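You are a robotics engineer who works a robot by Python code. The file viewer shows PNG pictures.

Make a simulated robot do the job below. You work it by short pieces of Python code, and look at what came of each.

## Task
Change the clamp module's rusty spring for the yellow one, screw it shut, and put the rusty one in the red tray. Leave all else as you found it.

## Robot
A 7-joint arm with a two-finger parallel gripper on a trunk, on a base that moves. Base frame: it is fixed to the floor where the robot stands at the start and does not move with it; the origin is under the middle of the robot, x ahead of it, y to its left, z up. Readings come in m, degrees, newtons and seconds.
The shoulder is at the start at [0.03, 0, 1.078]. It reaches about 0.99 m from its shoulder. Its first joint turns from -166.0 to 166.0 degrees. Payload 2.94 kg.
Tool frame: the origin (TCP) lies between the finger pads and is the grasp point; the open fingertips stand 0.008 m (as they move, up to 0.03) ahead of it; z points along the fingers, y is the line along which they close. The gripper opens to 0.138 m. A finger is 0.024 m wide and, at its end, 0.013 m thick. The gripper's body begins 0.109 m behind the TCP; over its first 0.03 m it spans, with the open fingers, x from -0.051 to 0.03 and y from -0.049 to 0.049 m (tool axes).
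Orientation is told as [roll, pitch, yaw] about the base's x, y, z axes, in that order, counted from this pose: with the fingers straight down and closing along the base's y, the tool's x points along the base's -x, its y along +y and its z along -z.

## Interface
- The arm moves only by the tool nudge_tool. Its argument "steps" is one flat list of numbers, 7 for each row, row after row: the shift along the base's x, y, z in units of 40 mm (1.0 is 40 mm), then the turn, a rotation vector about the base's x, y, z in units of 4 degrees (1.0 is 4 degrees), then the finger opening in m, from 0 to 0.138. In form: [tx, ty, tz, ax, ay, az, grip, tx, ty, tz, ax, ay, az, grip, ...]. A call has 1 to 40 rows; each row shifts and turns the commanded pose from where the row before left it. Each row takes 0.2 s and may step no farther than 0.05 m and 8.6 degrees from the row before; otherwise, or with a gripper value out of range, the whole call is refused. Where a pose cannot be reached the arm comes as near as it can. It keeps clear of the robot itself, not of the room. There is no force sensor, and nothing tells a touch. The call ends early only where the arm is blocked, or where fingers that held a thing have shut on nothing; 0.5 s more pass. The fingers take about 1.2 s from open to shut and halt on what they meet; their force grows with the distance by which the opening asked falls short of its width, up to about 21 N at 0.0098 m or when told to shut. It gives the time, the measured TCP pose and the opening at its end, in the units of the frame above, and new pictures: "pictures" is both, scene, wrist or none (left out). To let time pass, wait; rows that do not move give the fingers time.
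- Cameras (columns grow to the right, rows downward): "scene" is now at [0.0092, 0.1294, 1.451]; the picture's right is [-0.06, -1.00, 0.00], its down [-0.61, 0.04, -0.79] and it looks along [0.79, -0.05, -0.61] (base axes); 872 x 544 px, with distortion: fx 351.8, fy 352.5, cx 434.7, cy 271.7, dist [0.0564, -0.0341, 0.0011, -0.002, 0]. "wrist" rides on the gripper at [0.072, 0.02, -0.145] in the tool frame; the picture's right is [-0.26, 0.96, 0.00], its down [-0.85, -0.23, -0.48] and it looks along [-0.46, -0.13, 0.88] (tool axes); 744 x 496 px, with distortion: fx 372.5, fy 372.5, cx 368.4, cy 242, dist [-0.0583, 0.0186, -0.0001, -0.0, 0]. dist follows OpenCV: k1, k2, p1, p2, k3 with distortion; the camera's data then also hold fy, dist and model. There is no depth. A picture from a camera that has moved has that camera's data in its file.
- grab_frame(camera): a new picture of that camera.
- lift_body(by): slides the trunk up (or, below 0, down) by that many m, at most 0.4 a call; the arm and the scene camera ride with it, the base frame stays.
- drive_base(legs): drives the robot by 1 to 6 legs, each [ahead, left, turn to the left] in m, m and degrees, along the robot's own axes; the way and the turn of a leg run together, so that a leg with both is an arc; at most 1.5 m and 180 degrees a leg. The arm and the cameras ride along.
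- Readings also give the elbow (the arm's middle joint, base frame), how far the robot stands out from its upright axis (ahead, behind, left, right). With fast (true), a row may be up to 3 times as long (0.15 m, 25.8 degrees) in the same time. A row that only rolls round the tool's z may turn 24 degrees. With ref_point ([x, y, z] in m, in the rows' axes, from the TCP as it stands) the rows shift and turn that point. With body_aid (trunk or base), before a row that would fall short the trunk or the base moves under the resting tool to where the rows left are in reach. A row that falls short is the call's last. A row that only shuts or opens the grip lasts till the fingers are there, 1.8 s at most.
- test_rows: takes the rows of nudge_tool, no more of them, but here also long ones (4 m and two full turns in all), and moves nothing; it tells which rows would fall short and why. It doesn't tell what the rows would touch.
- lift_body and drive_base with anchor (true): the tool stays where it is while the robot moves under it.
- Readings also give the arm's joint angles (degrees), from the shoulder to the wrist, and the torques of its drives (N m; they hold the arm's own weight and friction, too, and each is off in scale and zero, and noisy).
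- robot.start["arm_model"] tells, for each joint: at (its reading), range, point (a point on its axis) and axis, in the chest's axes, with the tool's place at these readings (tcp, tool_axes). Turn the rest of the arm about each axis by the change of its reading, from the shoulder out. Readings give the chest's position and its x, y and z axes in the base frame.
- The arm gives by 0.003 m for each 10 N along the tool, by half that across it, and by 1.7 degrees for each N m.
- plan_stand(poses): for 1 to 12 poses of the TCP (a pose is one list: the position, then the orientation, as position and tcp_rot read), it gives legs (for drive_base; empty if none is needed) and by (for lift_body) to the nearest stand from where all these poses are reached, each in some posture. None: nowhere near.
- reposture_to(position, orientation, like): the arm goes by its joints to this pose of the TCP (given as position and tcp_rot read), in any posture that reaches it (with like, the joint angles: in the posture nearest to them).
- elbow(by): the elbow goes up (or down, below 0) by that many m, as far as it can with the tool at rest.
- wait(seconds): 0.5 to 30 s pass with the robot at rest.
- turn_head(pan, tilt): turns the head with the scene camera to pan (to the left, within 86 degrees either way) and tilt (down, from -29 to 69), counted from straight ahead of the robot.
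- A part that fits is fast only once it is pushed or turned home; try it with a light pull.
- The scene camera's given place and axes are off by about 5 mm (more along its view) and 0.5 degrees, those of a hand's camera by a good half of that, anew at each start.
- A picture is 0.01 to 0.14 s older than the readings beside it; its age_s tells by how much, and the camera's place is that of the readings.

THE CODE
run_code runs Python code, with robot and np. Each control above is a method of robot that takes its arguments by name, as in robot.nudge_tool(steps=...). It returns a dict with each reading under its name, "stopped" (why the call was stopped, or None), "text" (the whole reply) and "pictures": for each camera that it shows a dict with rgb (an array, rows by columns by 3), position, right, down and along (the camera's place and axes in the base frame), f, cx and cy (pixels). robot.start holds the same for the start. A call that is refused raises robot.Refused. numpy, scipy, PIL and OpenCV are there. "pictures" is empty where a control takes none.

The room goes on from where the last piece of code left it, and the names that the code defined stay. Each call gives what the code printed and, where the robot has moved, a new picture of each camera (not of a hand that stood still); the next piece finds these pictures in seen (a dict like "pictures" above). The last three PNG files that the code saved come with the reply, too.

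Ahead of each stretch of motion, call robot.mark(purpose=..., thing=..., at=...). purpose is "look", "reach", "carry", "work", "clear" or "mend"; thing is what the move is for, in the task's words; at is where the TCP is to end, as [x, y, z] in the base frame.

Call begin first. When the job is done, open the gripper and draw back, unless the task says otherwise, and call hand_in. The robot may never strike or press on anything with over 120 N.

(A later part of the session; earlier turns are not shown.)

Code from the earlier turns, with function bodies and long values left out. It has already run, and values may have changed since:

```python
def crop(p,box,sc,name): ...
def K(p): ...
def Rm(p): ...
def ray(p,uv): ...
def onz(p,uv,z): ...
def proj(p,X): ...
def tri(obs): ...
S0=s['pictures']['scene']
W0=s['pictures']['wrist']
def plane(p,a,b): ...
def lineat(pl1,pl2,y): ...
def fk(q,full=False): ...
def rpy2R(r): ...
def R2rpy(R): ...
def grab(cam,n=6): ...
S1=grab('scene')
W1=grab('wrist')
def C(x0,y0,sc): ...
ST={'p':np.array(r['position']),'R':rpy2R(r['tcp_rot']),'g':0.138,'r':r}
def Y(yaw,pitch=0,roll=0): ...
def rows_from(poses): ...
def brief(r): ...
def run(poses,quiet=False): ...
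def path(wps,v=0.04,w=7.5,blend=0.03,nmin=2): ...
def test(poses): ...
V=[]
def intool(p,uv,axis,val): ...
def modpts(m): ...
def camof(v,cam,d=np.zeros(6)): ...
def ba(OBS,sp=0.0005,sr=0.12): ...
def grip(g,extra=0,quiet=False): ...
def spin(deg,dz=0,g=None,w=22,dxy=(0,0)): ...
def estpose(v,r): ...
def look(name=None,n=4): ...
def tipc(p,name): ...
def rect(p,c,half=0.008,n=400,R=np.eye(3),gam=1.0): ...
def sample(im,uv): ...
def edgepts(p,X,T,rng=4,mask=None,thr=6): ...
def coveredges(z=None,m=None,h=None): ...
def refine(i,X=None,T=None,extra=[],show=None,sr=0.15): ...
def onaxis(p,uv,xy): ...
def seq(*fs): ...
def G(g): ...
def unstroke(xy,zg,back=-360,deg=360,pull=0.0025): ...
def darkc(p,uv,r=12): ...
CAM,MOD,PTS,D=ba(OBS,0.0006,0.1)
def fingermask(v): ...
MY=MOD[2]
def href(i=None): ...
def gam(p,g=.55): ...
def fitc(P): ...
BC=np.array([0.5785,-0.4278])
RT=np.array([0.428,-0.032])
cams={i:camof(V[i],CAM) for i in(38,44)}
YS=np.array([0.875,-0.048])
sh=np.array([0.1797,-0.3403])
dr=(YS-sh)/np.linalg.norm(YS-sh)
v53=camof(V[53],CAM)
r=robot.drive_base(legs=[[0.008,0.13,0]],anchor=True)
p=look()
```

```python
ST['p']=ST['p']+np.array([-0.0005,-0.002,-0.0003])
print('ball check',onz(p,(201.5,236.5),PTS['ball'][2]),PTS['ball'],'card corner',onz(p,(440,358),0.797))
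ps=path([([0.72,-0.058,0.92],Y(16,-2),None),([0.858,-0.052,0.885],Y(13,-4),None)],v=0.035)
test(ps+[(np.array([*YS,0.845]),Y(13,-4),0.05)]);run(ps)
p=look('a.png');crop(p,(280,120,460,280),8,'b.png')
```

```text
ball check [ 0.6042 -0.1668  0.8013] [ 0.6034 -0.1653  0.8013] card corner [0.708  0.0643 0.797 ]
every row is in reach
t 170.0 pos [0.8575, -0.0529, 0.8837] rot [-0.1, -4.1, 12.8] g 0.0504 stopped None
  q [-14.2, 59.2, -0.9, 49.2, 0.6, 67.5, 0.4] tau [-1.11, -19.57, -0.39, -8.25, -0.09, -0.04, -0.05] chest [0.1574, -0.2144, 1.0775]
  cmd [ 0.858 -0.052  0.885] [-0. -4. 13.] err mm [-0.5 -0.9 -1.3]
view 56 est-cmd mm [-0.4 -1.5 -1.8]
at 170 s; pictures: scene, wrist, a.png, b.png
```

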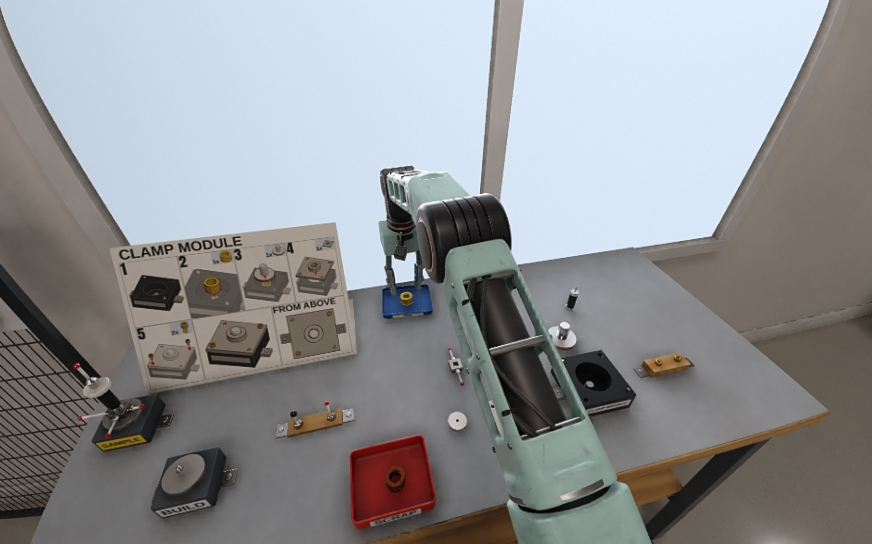

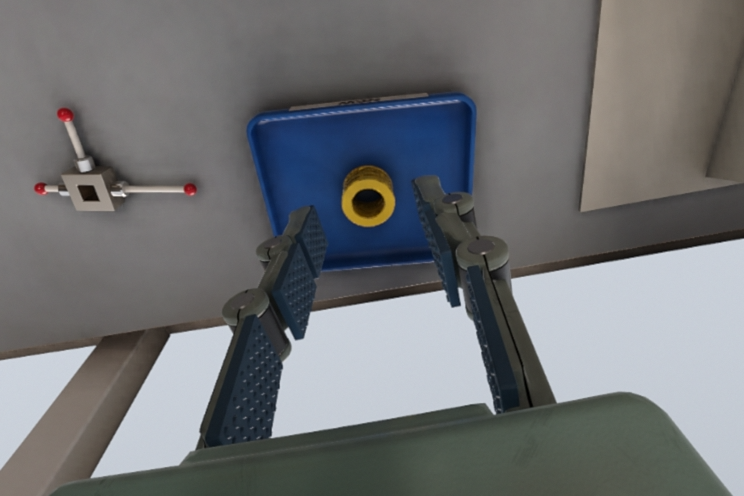

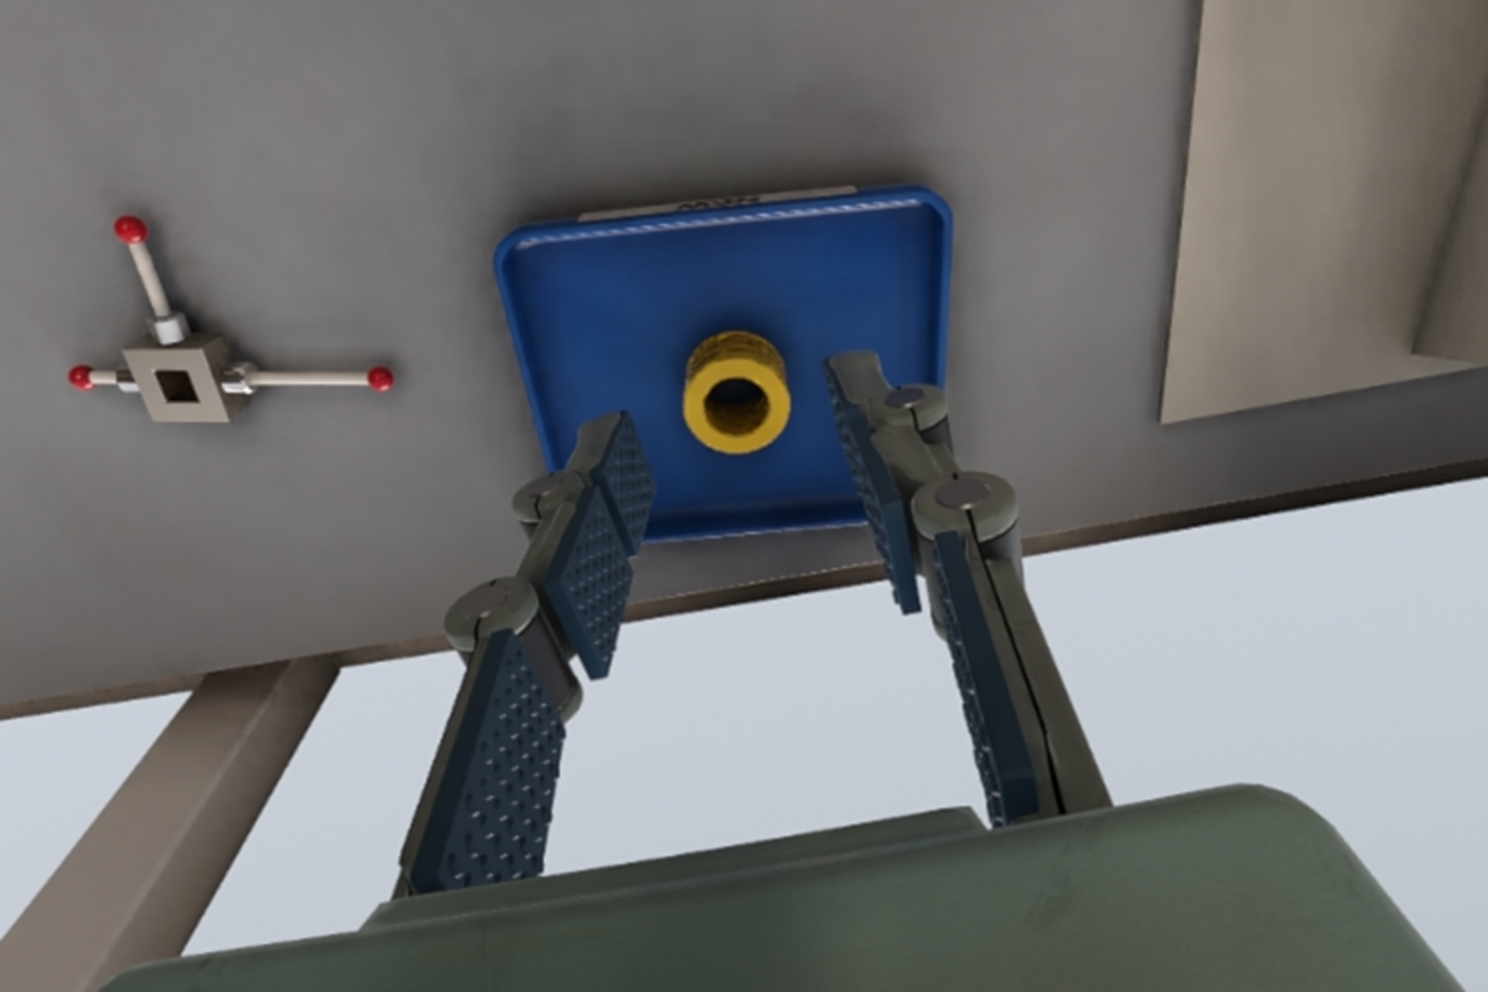

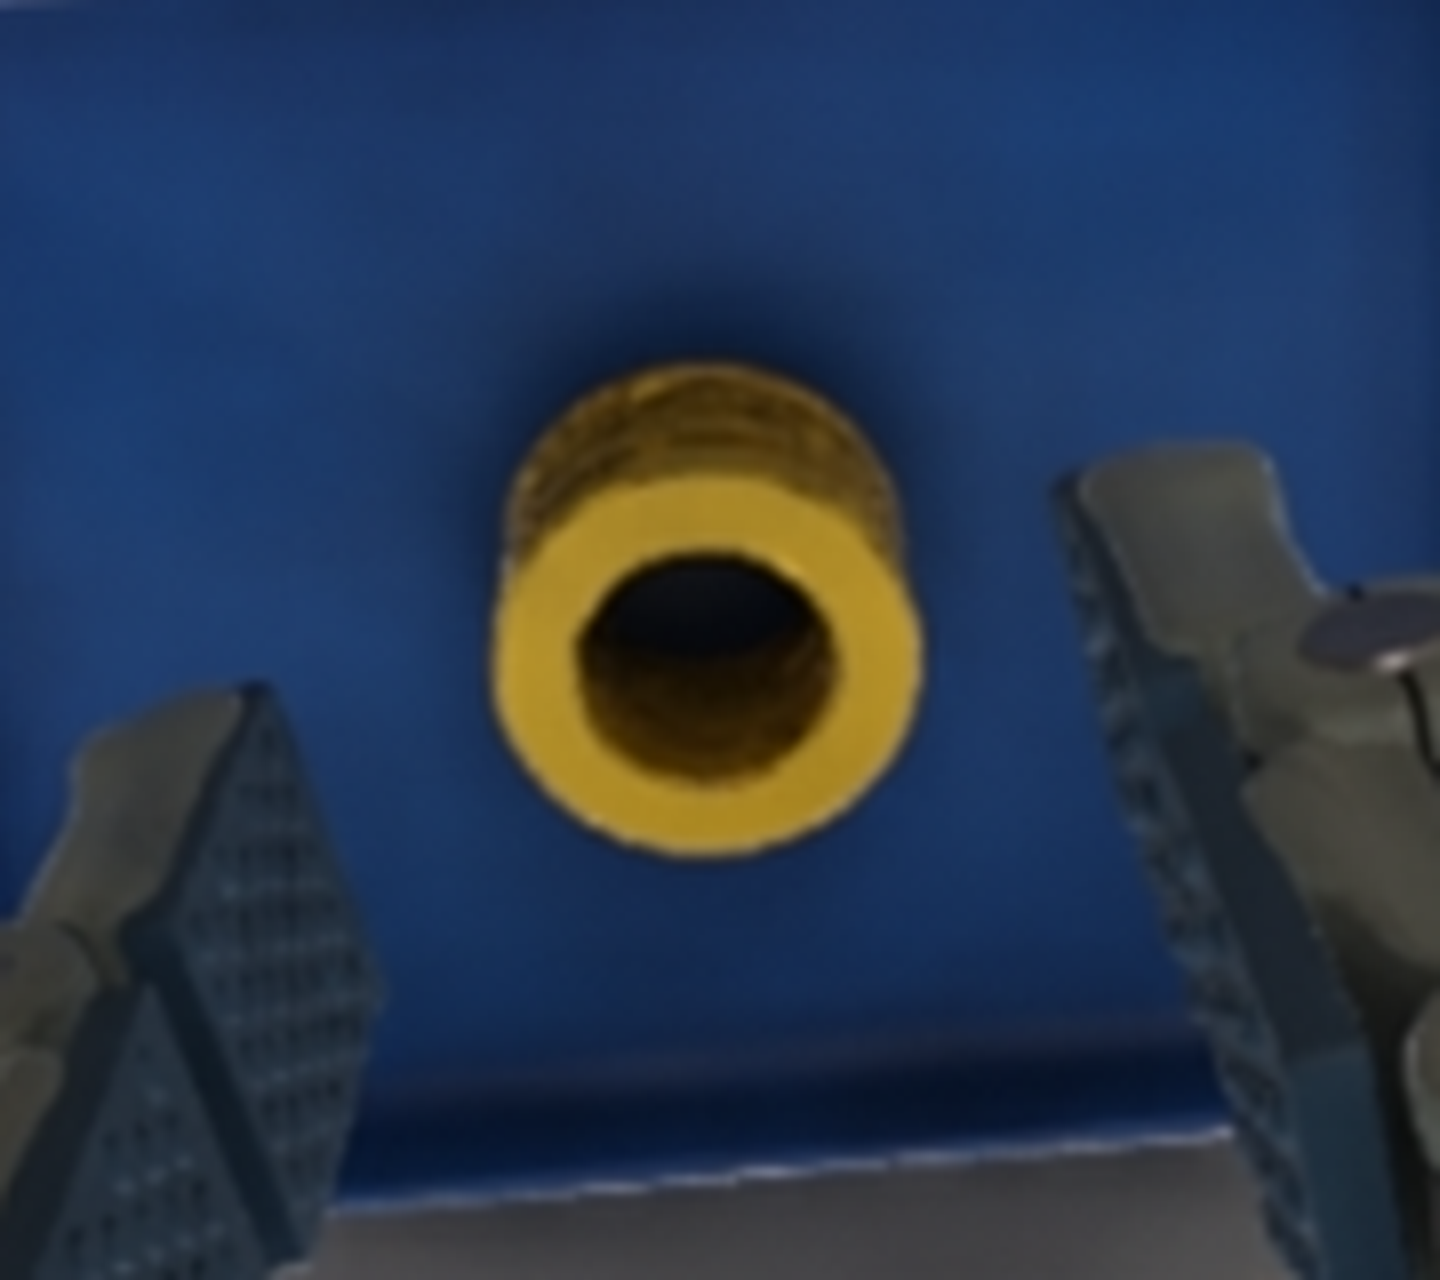

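```python
c=C(280,120,8)
od=[(708,472),(570,518),(492,668),(560,803),(705,858),(860,800),(925,665),(862,532)];idd=[(708,550),(576,662),(706,788),(839,662)]
for z in(.818,.821,.824,.827):print(z,fitc([onz(p,c(*u),z) for u in od]),fitc([onz(p,c(*u),z) for u in idd]))
bt=[(705,361),(600,387),(525,465),(810,390),(885,470)]
for z in(.798,.801,.804):print(z,fitc([onz(p,c(*u),z) for u in bt]),onz(p,c(705,361),z))
print(tri([(p,c(708,667)),(camof(V[38],CAM),C(650,330,10)(950,648))]))
for pt in(0,-1,-2):
    print(pt,robot.test_rows(steps=rows_from([(np.array([0.869,-0.05,0.845]),Y(13,pt),0.05),(np.array([0.865,-0.05,0.88]),Y(13,pt),0.05)]))['text'])
```

```text
0.818 (array([ 0.8715, -0.0526]), np.float64(0.03273618233547029)) (array([ 0.8715, -0.0527]), np.float64(0.02015179115528776))
0.821 (array([ 0.87  , -0.0526]), np.float64(0.03225534846412015)) (array([ 0.87  , -0.0527]), np.float64(0.019855798676369513))
0.824 (array([ 0.8685, -0.0526]), np.float64(0.03177451459281557)) (array([ 0.8685, -0.0526]), np.float64(0.019559806197689465))
0.827 (array([ 0.867 , -0.0526]), np.float64(0.031293680721480616)) (array([ 0.867 , -0.0526]), np.float64(0.019263813718912795))
0.798 (array([ 0.8703, -0.0527]), np.float64(0.03234954789338964)) [ 0.8541 -0.0519  0.798 ]
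0.801 (array([ 0.8689, -0.0527]), np.float64(0.031916770912931554)) [ 0.853  -0.0519  0.801 ]
0.804 (array([ 0.8676, -0.0527]), np.float64(0.031483993932422925)) [ 0.8519 -0.0519  0.804 ]
(array([ 0.867 , -0.0519,  0.8236]), [array([ 1., -2.]), array([-0.6,  1.1])])
0 every row is in reach
-1 every row is in reach
-2 every row is in reach
at 170 s; pictures: scene, wrist
```

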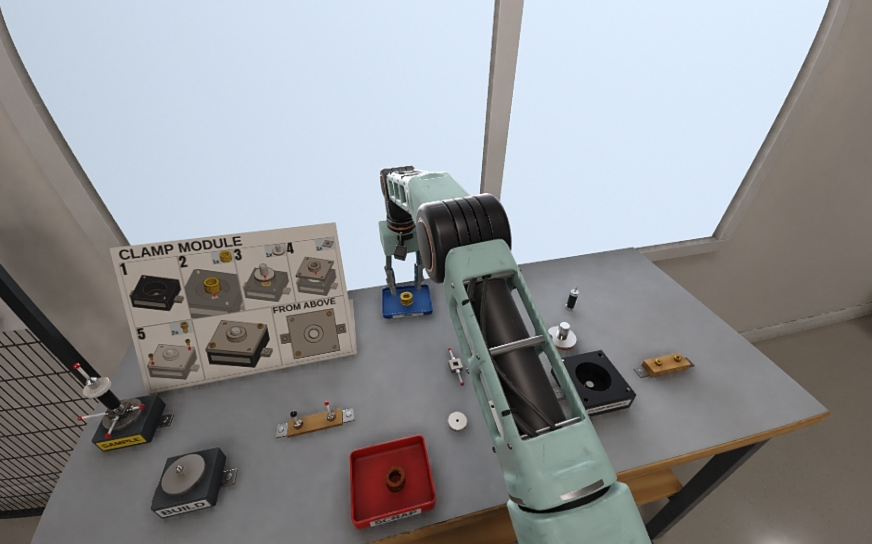

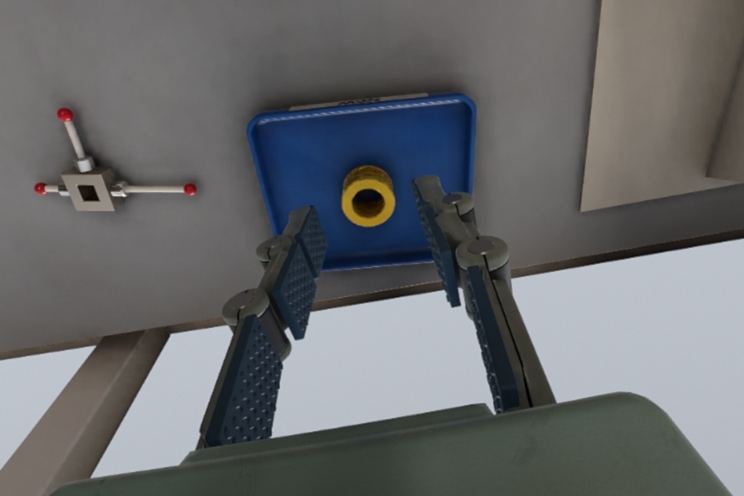

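```python
YS=np.array([0.8690,-0.0523])
run(path([([*YS,0.862],Y(13,-1.5),0.044),([*YS,0.845],Y(13,-1.5),0.044)],v=0.008,blend=0.006))
p=look();crop(p,(280,120,460,280),8,'b.png')
```

```text
t 171.9 pos [0.8687, -0.0516, 0.8449] rot [-0.1, -2.1, 12.9] g 0.0442 stopped None
  q [-13.9, 67.2, -0.8, 39.7, 0.7, 71.1, 0.2] tau [-0.78, -20.39, -0.18, -8.04, 0.02, -0.02, -0.06] chest [0.1574, -0.2144, 1.0775]
  cmd [ 0.869  -0.0523  0.845 ] [ 0.  -1.5 13. ] err mm [-0.3  0.7 -0.1]
view 57 est-cmd mm [-0.5 -0.3  0.2]
at 172 s; pictures: scene, wrist, b.png
```

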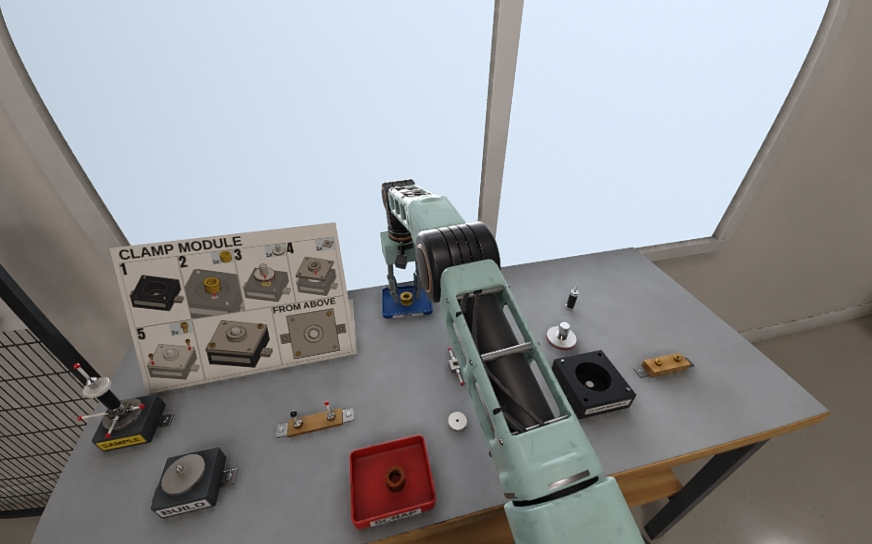

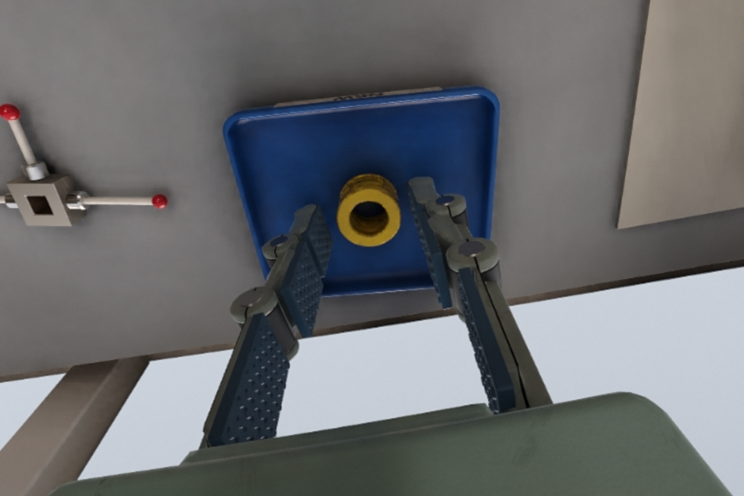

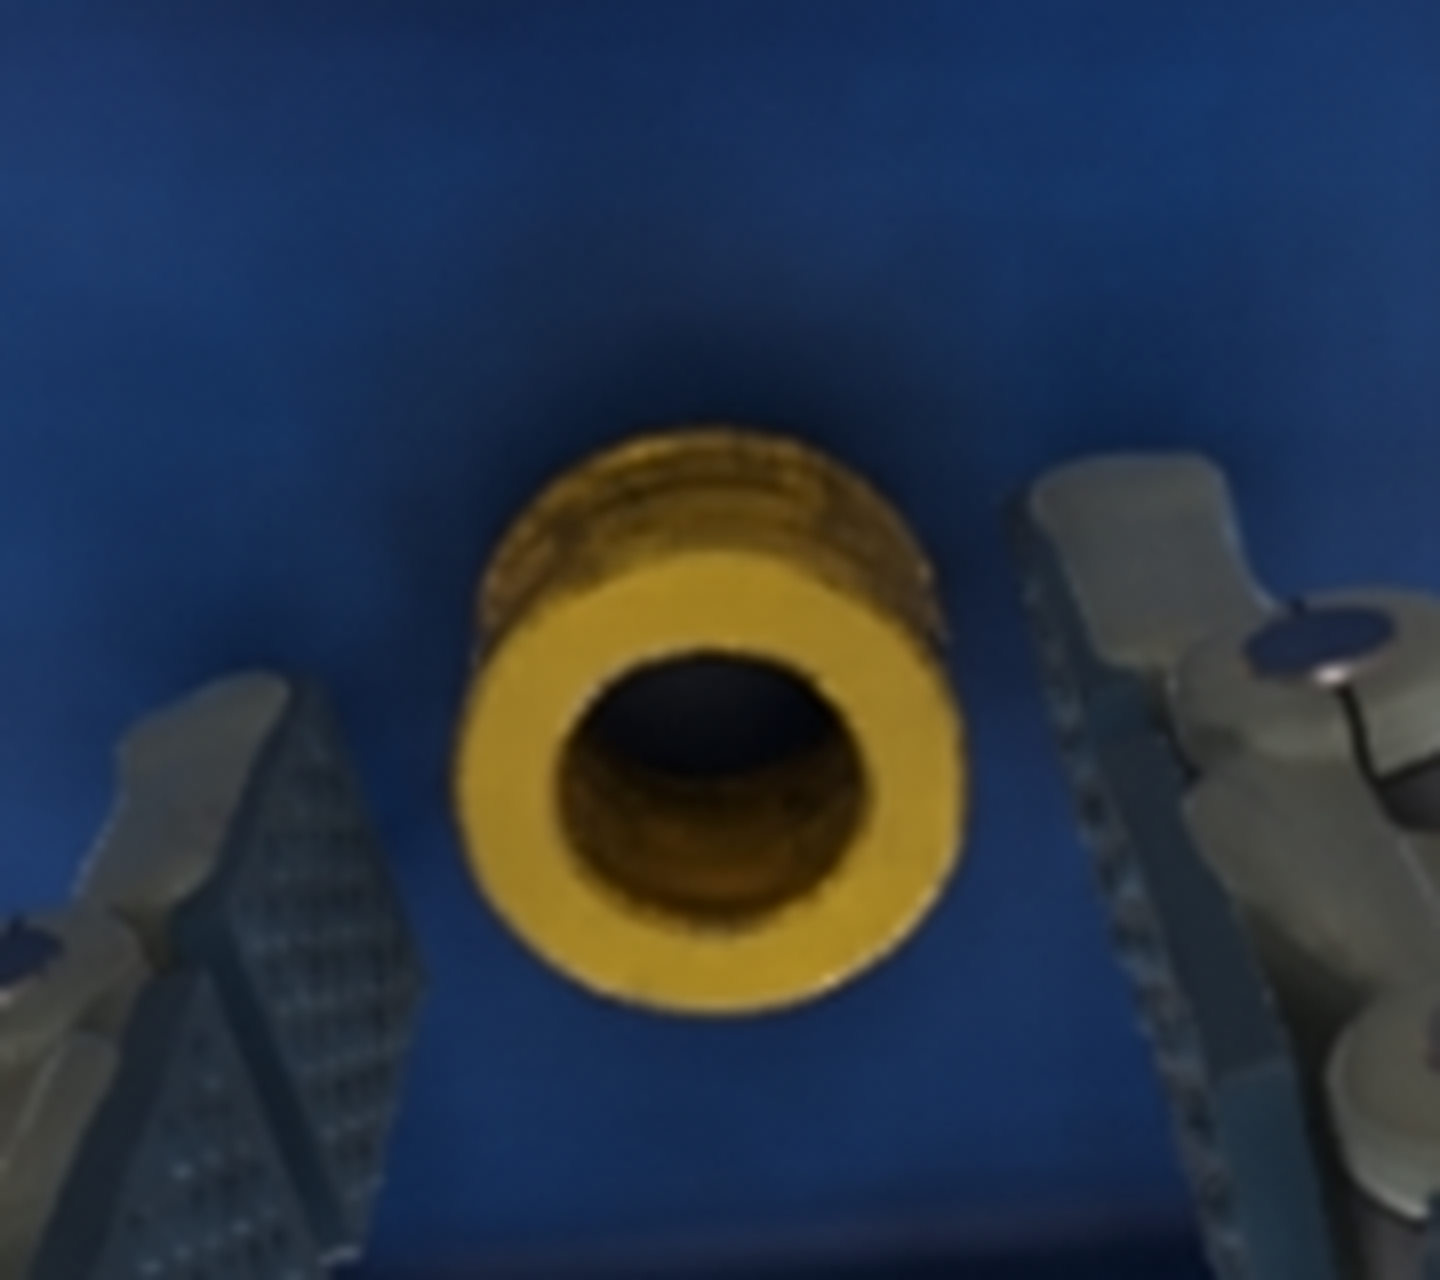

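```python
r=grip(0.0);p=look();crop(p,(280,120,460,280),6,'c.png');iYelGrip=len(V)-1
assert 0.029<r['grip_width']<0.0345
robot.mark(purpose="carry",thing="yellow spring into the clamp module",at=[*BC,0.849])
RY=Y(MY,-2.0);off=(RY@[0,0,0.026])[:2]
ps=path([([0.862,-0.055,0.895],None,None),([0.76,-0.19,0.918],Y(12,-2),None),([*(BC-off),0.918],RY,None),([*(BC-off),0.895],RY,None)],v=0.033,blend=0.025)
test(ps);run(ps)
p=look('a.png');p=href();crop(gam(p,.7),(280,120,460,280),8,'b.png')
```

```text
t 172.7 pos [0.8687, -0.0515, 0.8446] rot [-0.1, -2.1, 12.9] g 0.0316 stopped None
  q [-13.9, 67.2, -0.8, 39.6, 0.7, 71.2, 0.2] tau [-0.78, -19.86, -0.3, -8.69, -0.03, 0.06, -0.04] chest [0.1575, -0.2144, 1.0775]
  cmd [ 0.869  -0.0523  0.845 ] [ 0.  -1.5 13. ] err mm [-0.3  0.8 -0.4]
view 58 est-cmd mm [-0.5 -0.2  0.1]
every row is in reach
t 177.2 pos [0.5786, -0.4261, 0.8932] rot [-0.4, -2.2, 9.1] g 0.0316 stopped None
  q [24.4, 22.8, -5.5, 114.2, 4.8, 41.2, -42.5] tau [-0.71, -12.09, -0.34, -7.0, 0.01, 0.05, -0.03] chest [0.1574, -0.2144, 1.0775]
  cmd [ 0.5776 -0.4279  0.895 ] [ 0.   -2.    9.29] err mm [ 1.   1.8 -1.8]
view 59 est-cmd mm [-0.2  0.9 -1.7]
refine 59 n 75 med 0.11 d [0.26 0.05 0.21] [ 0.   -0.01  0.02] tcp [ 0.5777 -0.427   0.8935] rpy [-0.38 -2.2   9.13]
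at 177 s; pictures: scene, wrist, c.png, a.png, b.png
```

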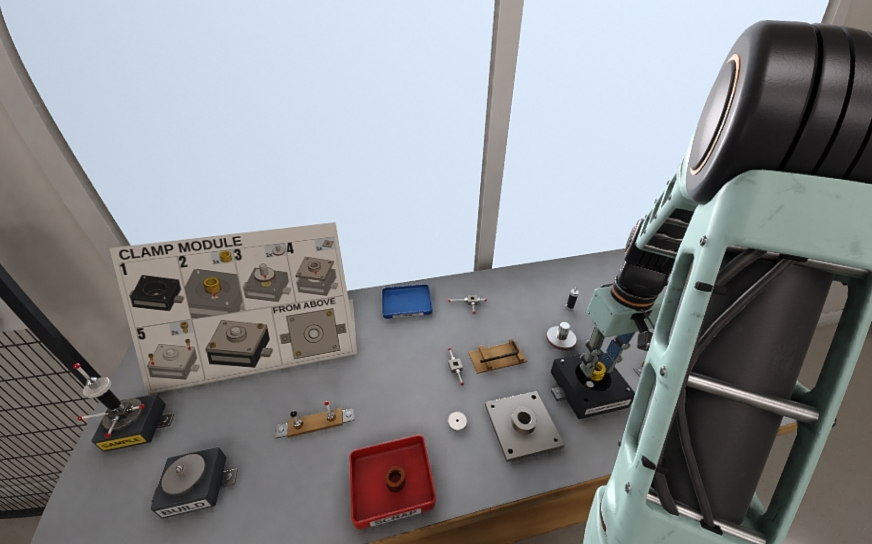

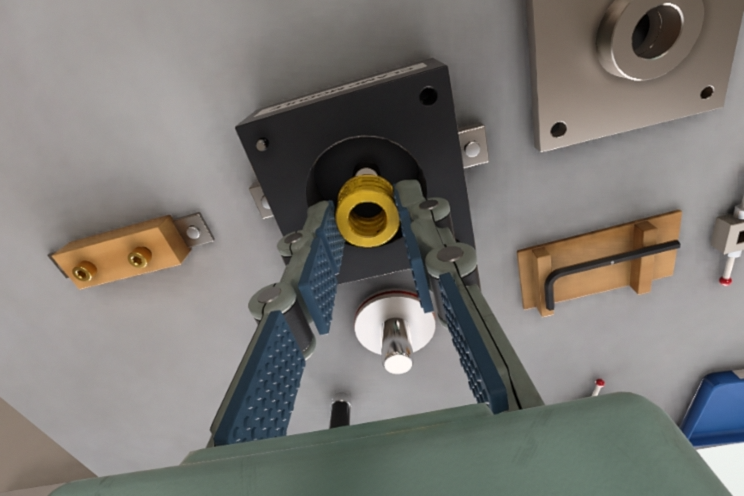

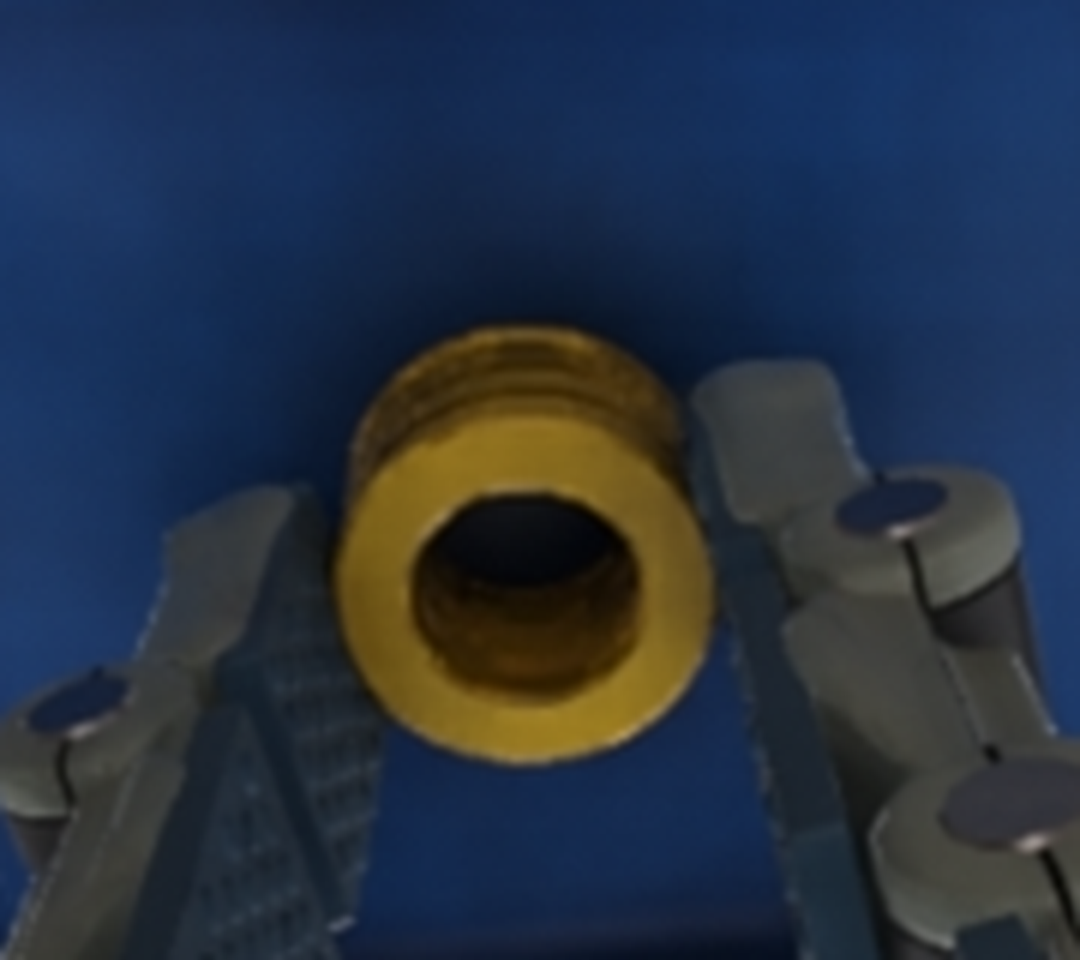

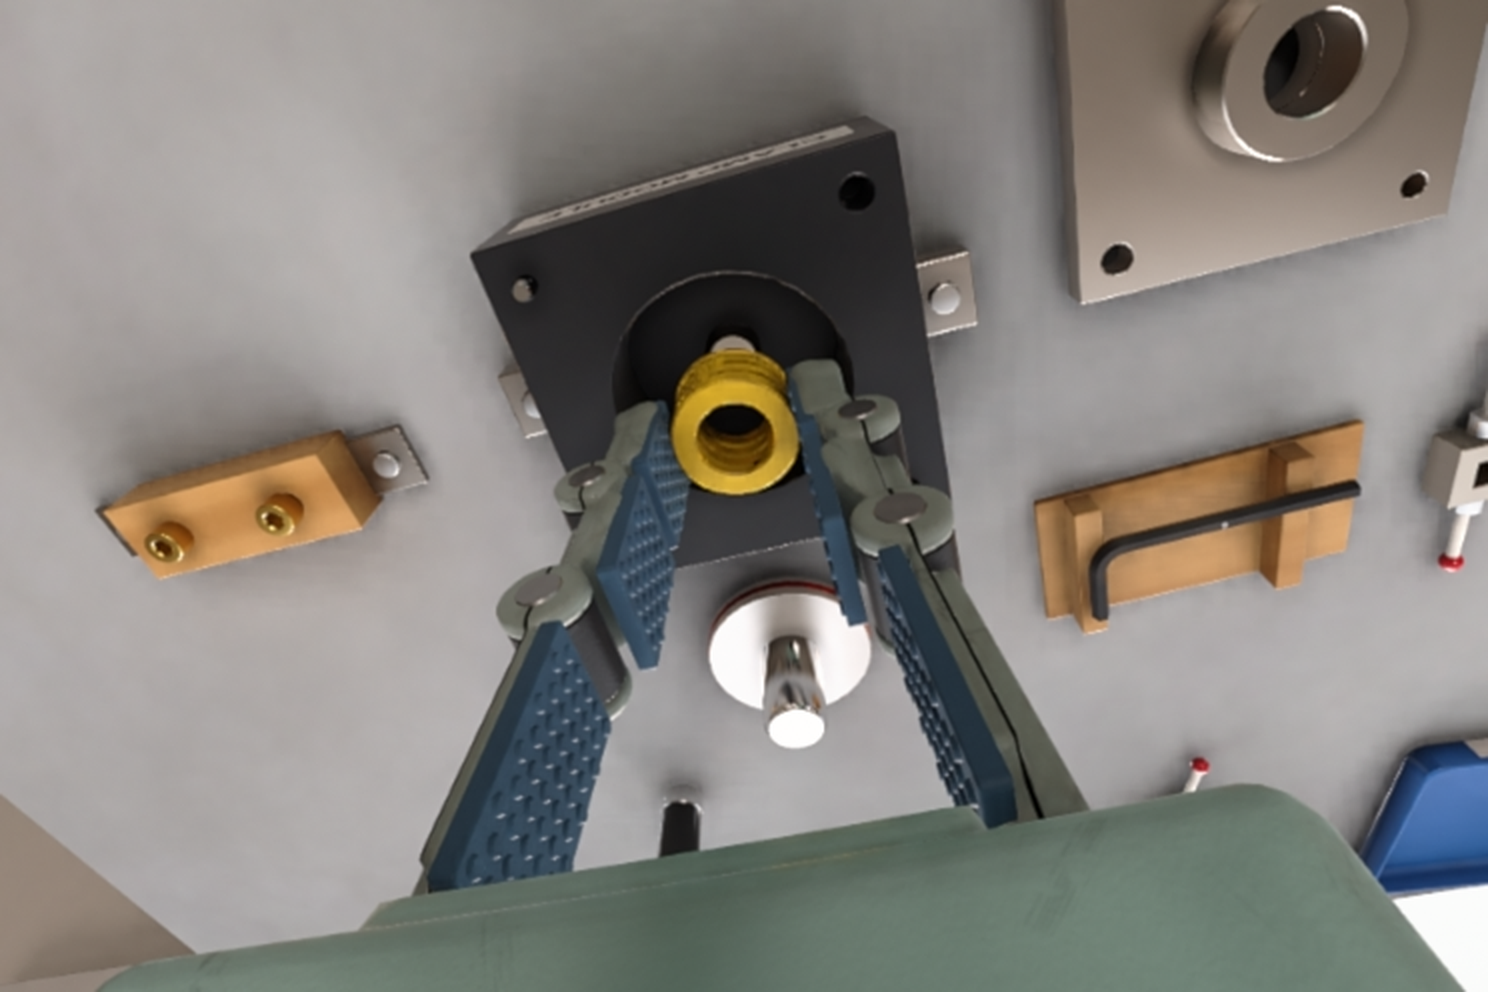

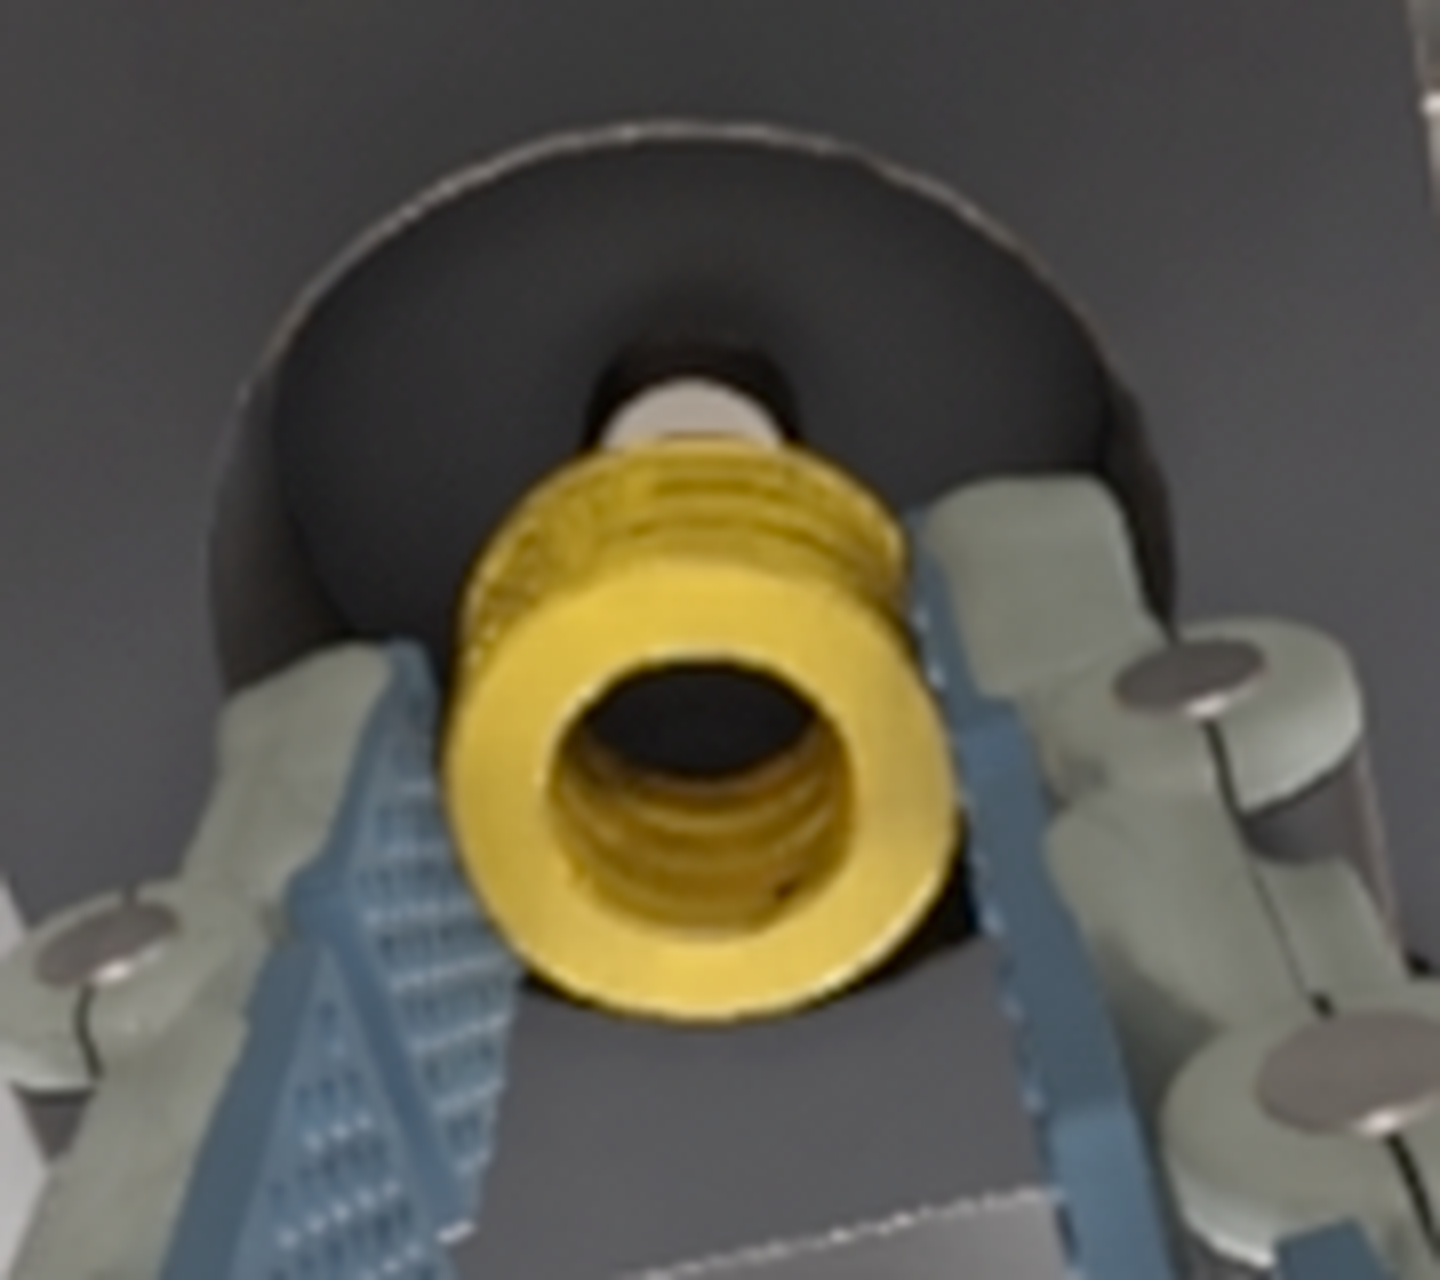

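```python
T0=BC-off
run(path([([T0[0],T0[1]-0.0002,0.862],None,None)],v=0.006))
p=look();p=href();crop(gam(p,.7),(280,120,460,280),8,'b.png')
print('spring centre',p['tp']+p['tR']@[0,0,.024],BC)
```

```text
t 179.1 pos [0.5782, -0.4264, 0.8619] rot [-0.4, -2.2, 9.1] g 0.0316 stopped None
  q [24.8, 26.3, -5.0, 115.2, 5.5, 36.7, -43.0] tau [-1.12, -12.0, -0.38, -6.01, 0.0, -0.02, 0.0] chest [0.1575, -0.2144, 1.0775]
  cmd [ 0.5776 -0.4281  0.862 ] [ 0.   -2.    9.29] err mm [ 0.6  1.7 -0.1]
view 60 est-cmd mm [ 0.1  1.3 -0.2]
refine 60 n 77 med 0.12 d [-0.12  0.35  0.27] [-0.    0.   -0.01] tcp [ 0.5776 -0.4265  0.862 ] rpy [-0.42 -2.15  9.15]
spring centre [ 0.5785 -0.4265  0.8381] [ 0.5785 -0.4278]
at 179 s; pictures: scene, wrist, b.png
```

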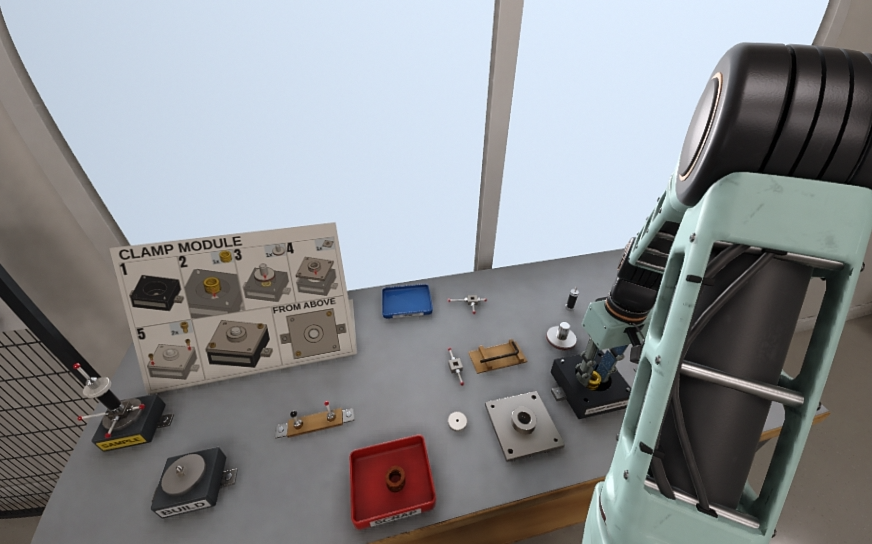

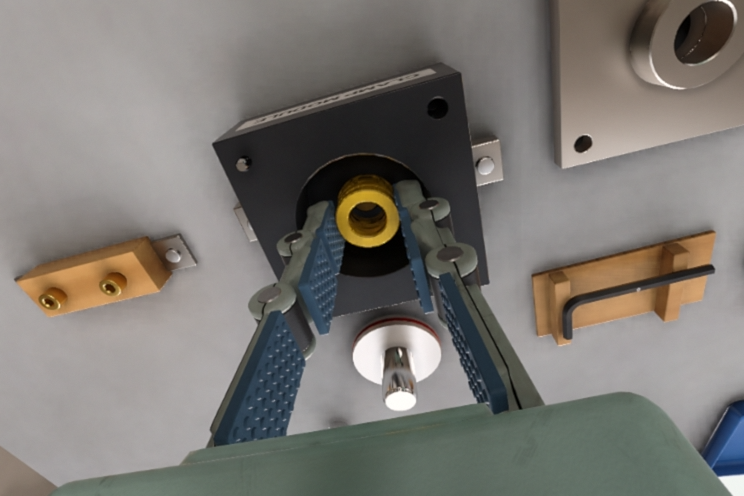

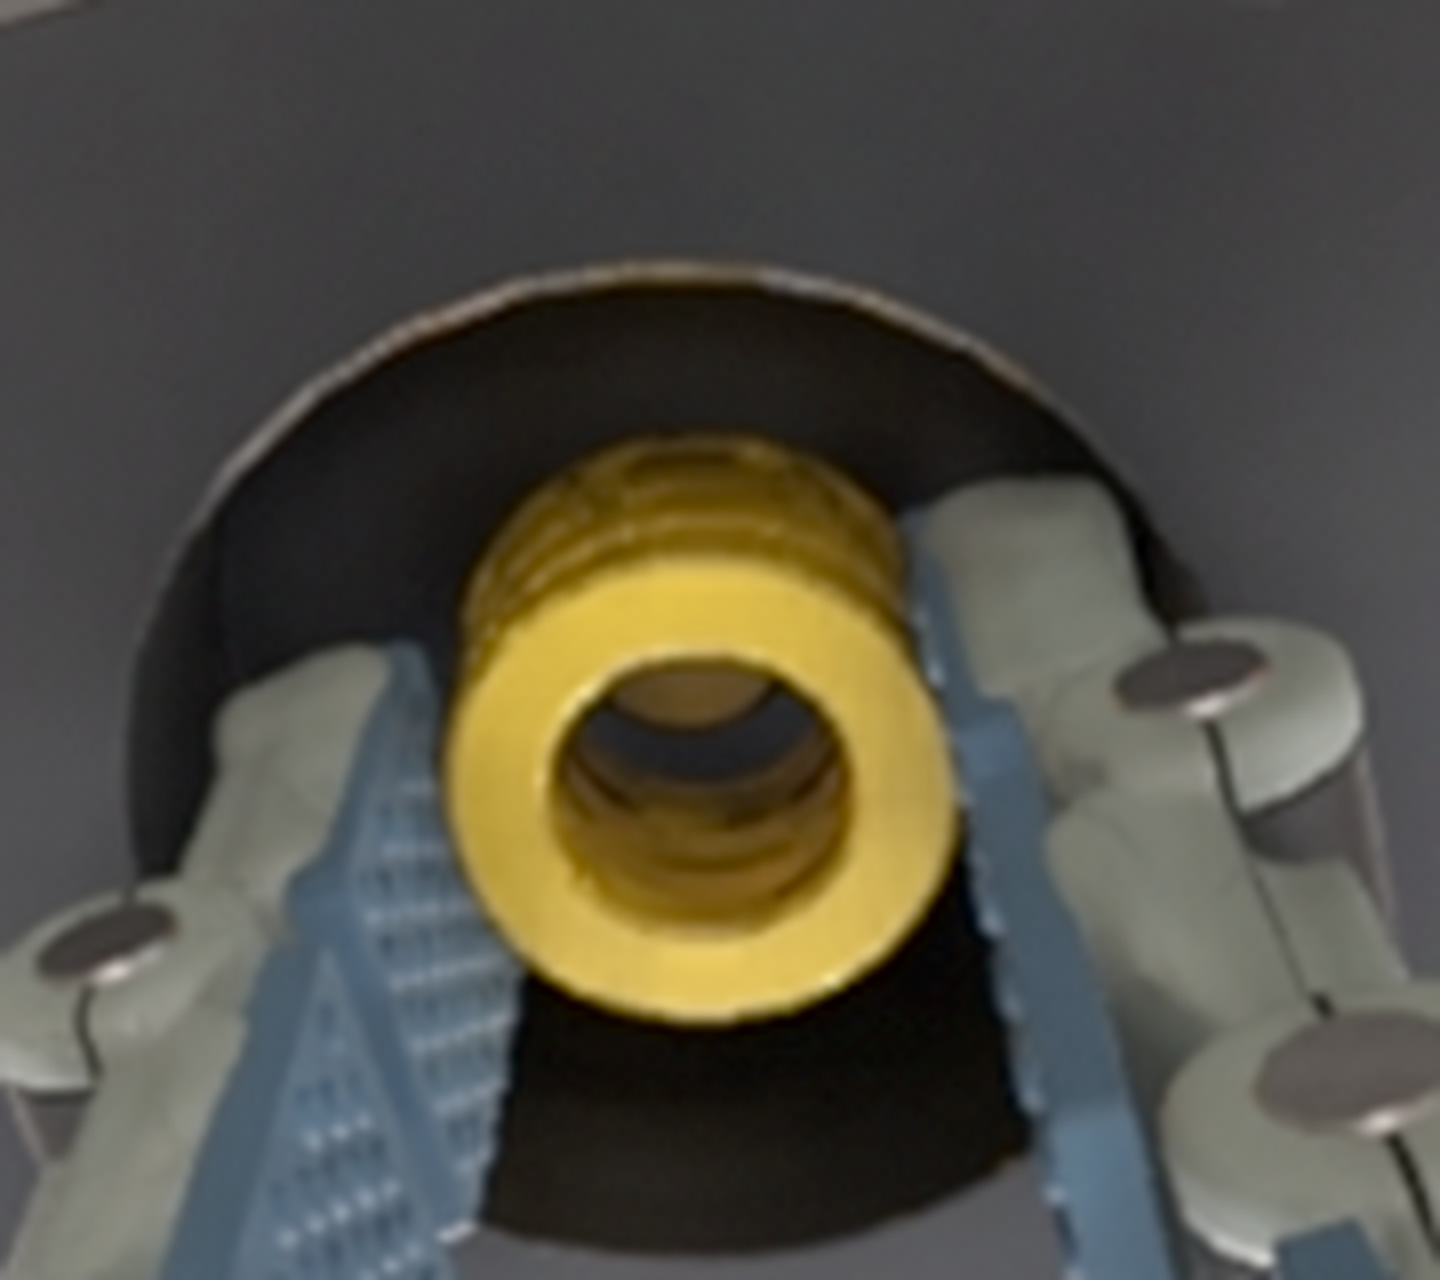

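```python
ST['p']=ST['p']+np.array([0,0.0014,0])
run(path([([T0[0]+0.0002,T0[1],0.859],None,None),([T0[0]+0.0002,T0[1],0.847],None,None)],v=0.003,blend=0.001))
p=look();p=href();crop(gam(p,.7),(280,120,460,280),8,'b.png')
print('spring centre',p['tp']+p['tR']@[0,0,.024],BC)
```

```text
t 180.8 pos [0.579, -0.4288, 0.8498] rot [-0.3, -2.3, 9.2] g 0.0312 stopped None
  q [25.5, 28.0, -4.6, 115.2, 5.9, 35.1, -43.8] tau [-0.94, -10.3, -1.04, -4.94, -0.19, -0.28, 0.05] chest [0.158, -0.2136, 1.0777]
  cmd [ 0.5778 -0.4279  0.847 ] [ 0.   -2.    9.29] err mm [ 1.2 -0.9  2.8]
view 61 est-cmd mm [-0.  -1.   2.2]
refine 61 n 78 med 0.12 d [-0.52  0.26  0.5 ] [-0.01  0.01 -0.01] tcp [ 0.5773 -0.4287  0.8497] rpy [-0.26 -2.28  9.17]
spring centre [ 0.5782 -0.4287  0.8257] [ 0.5785 -0.4278]
at 181 s; pictures: scene, wrist, b.png
```

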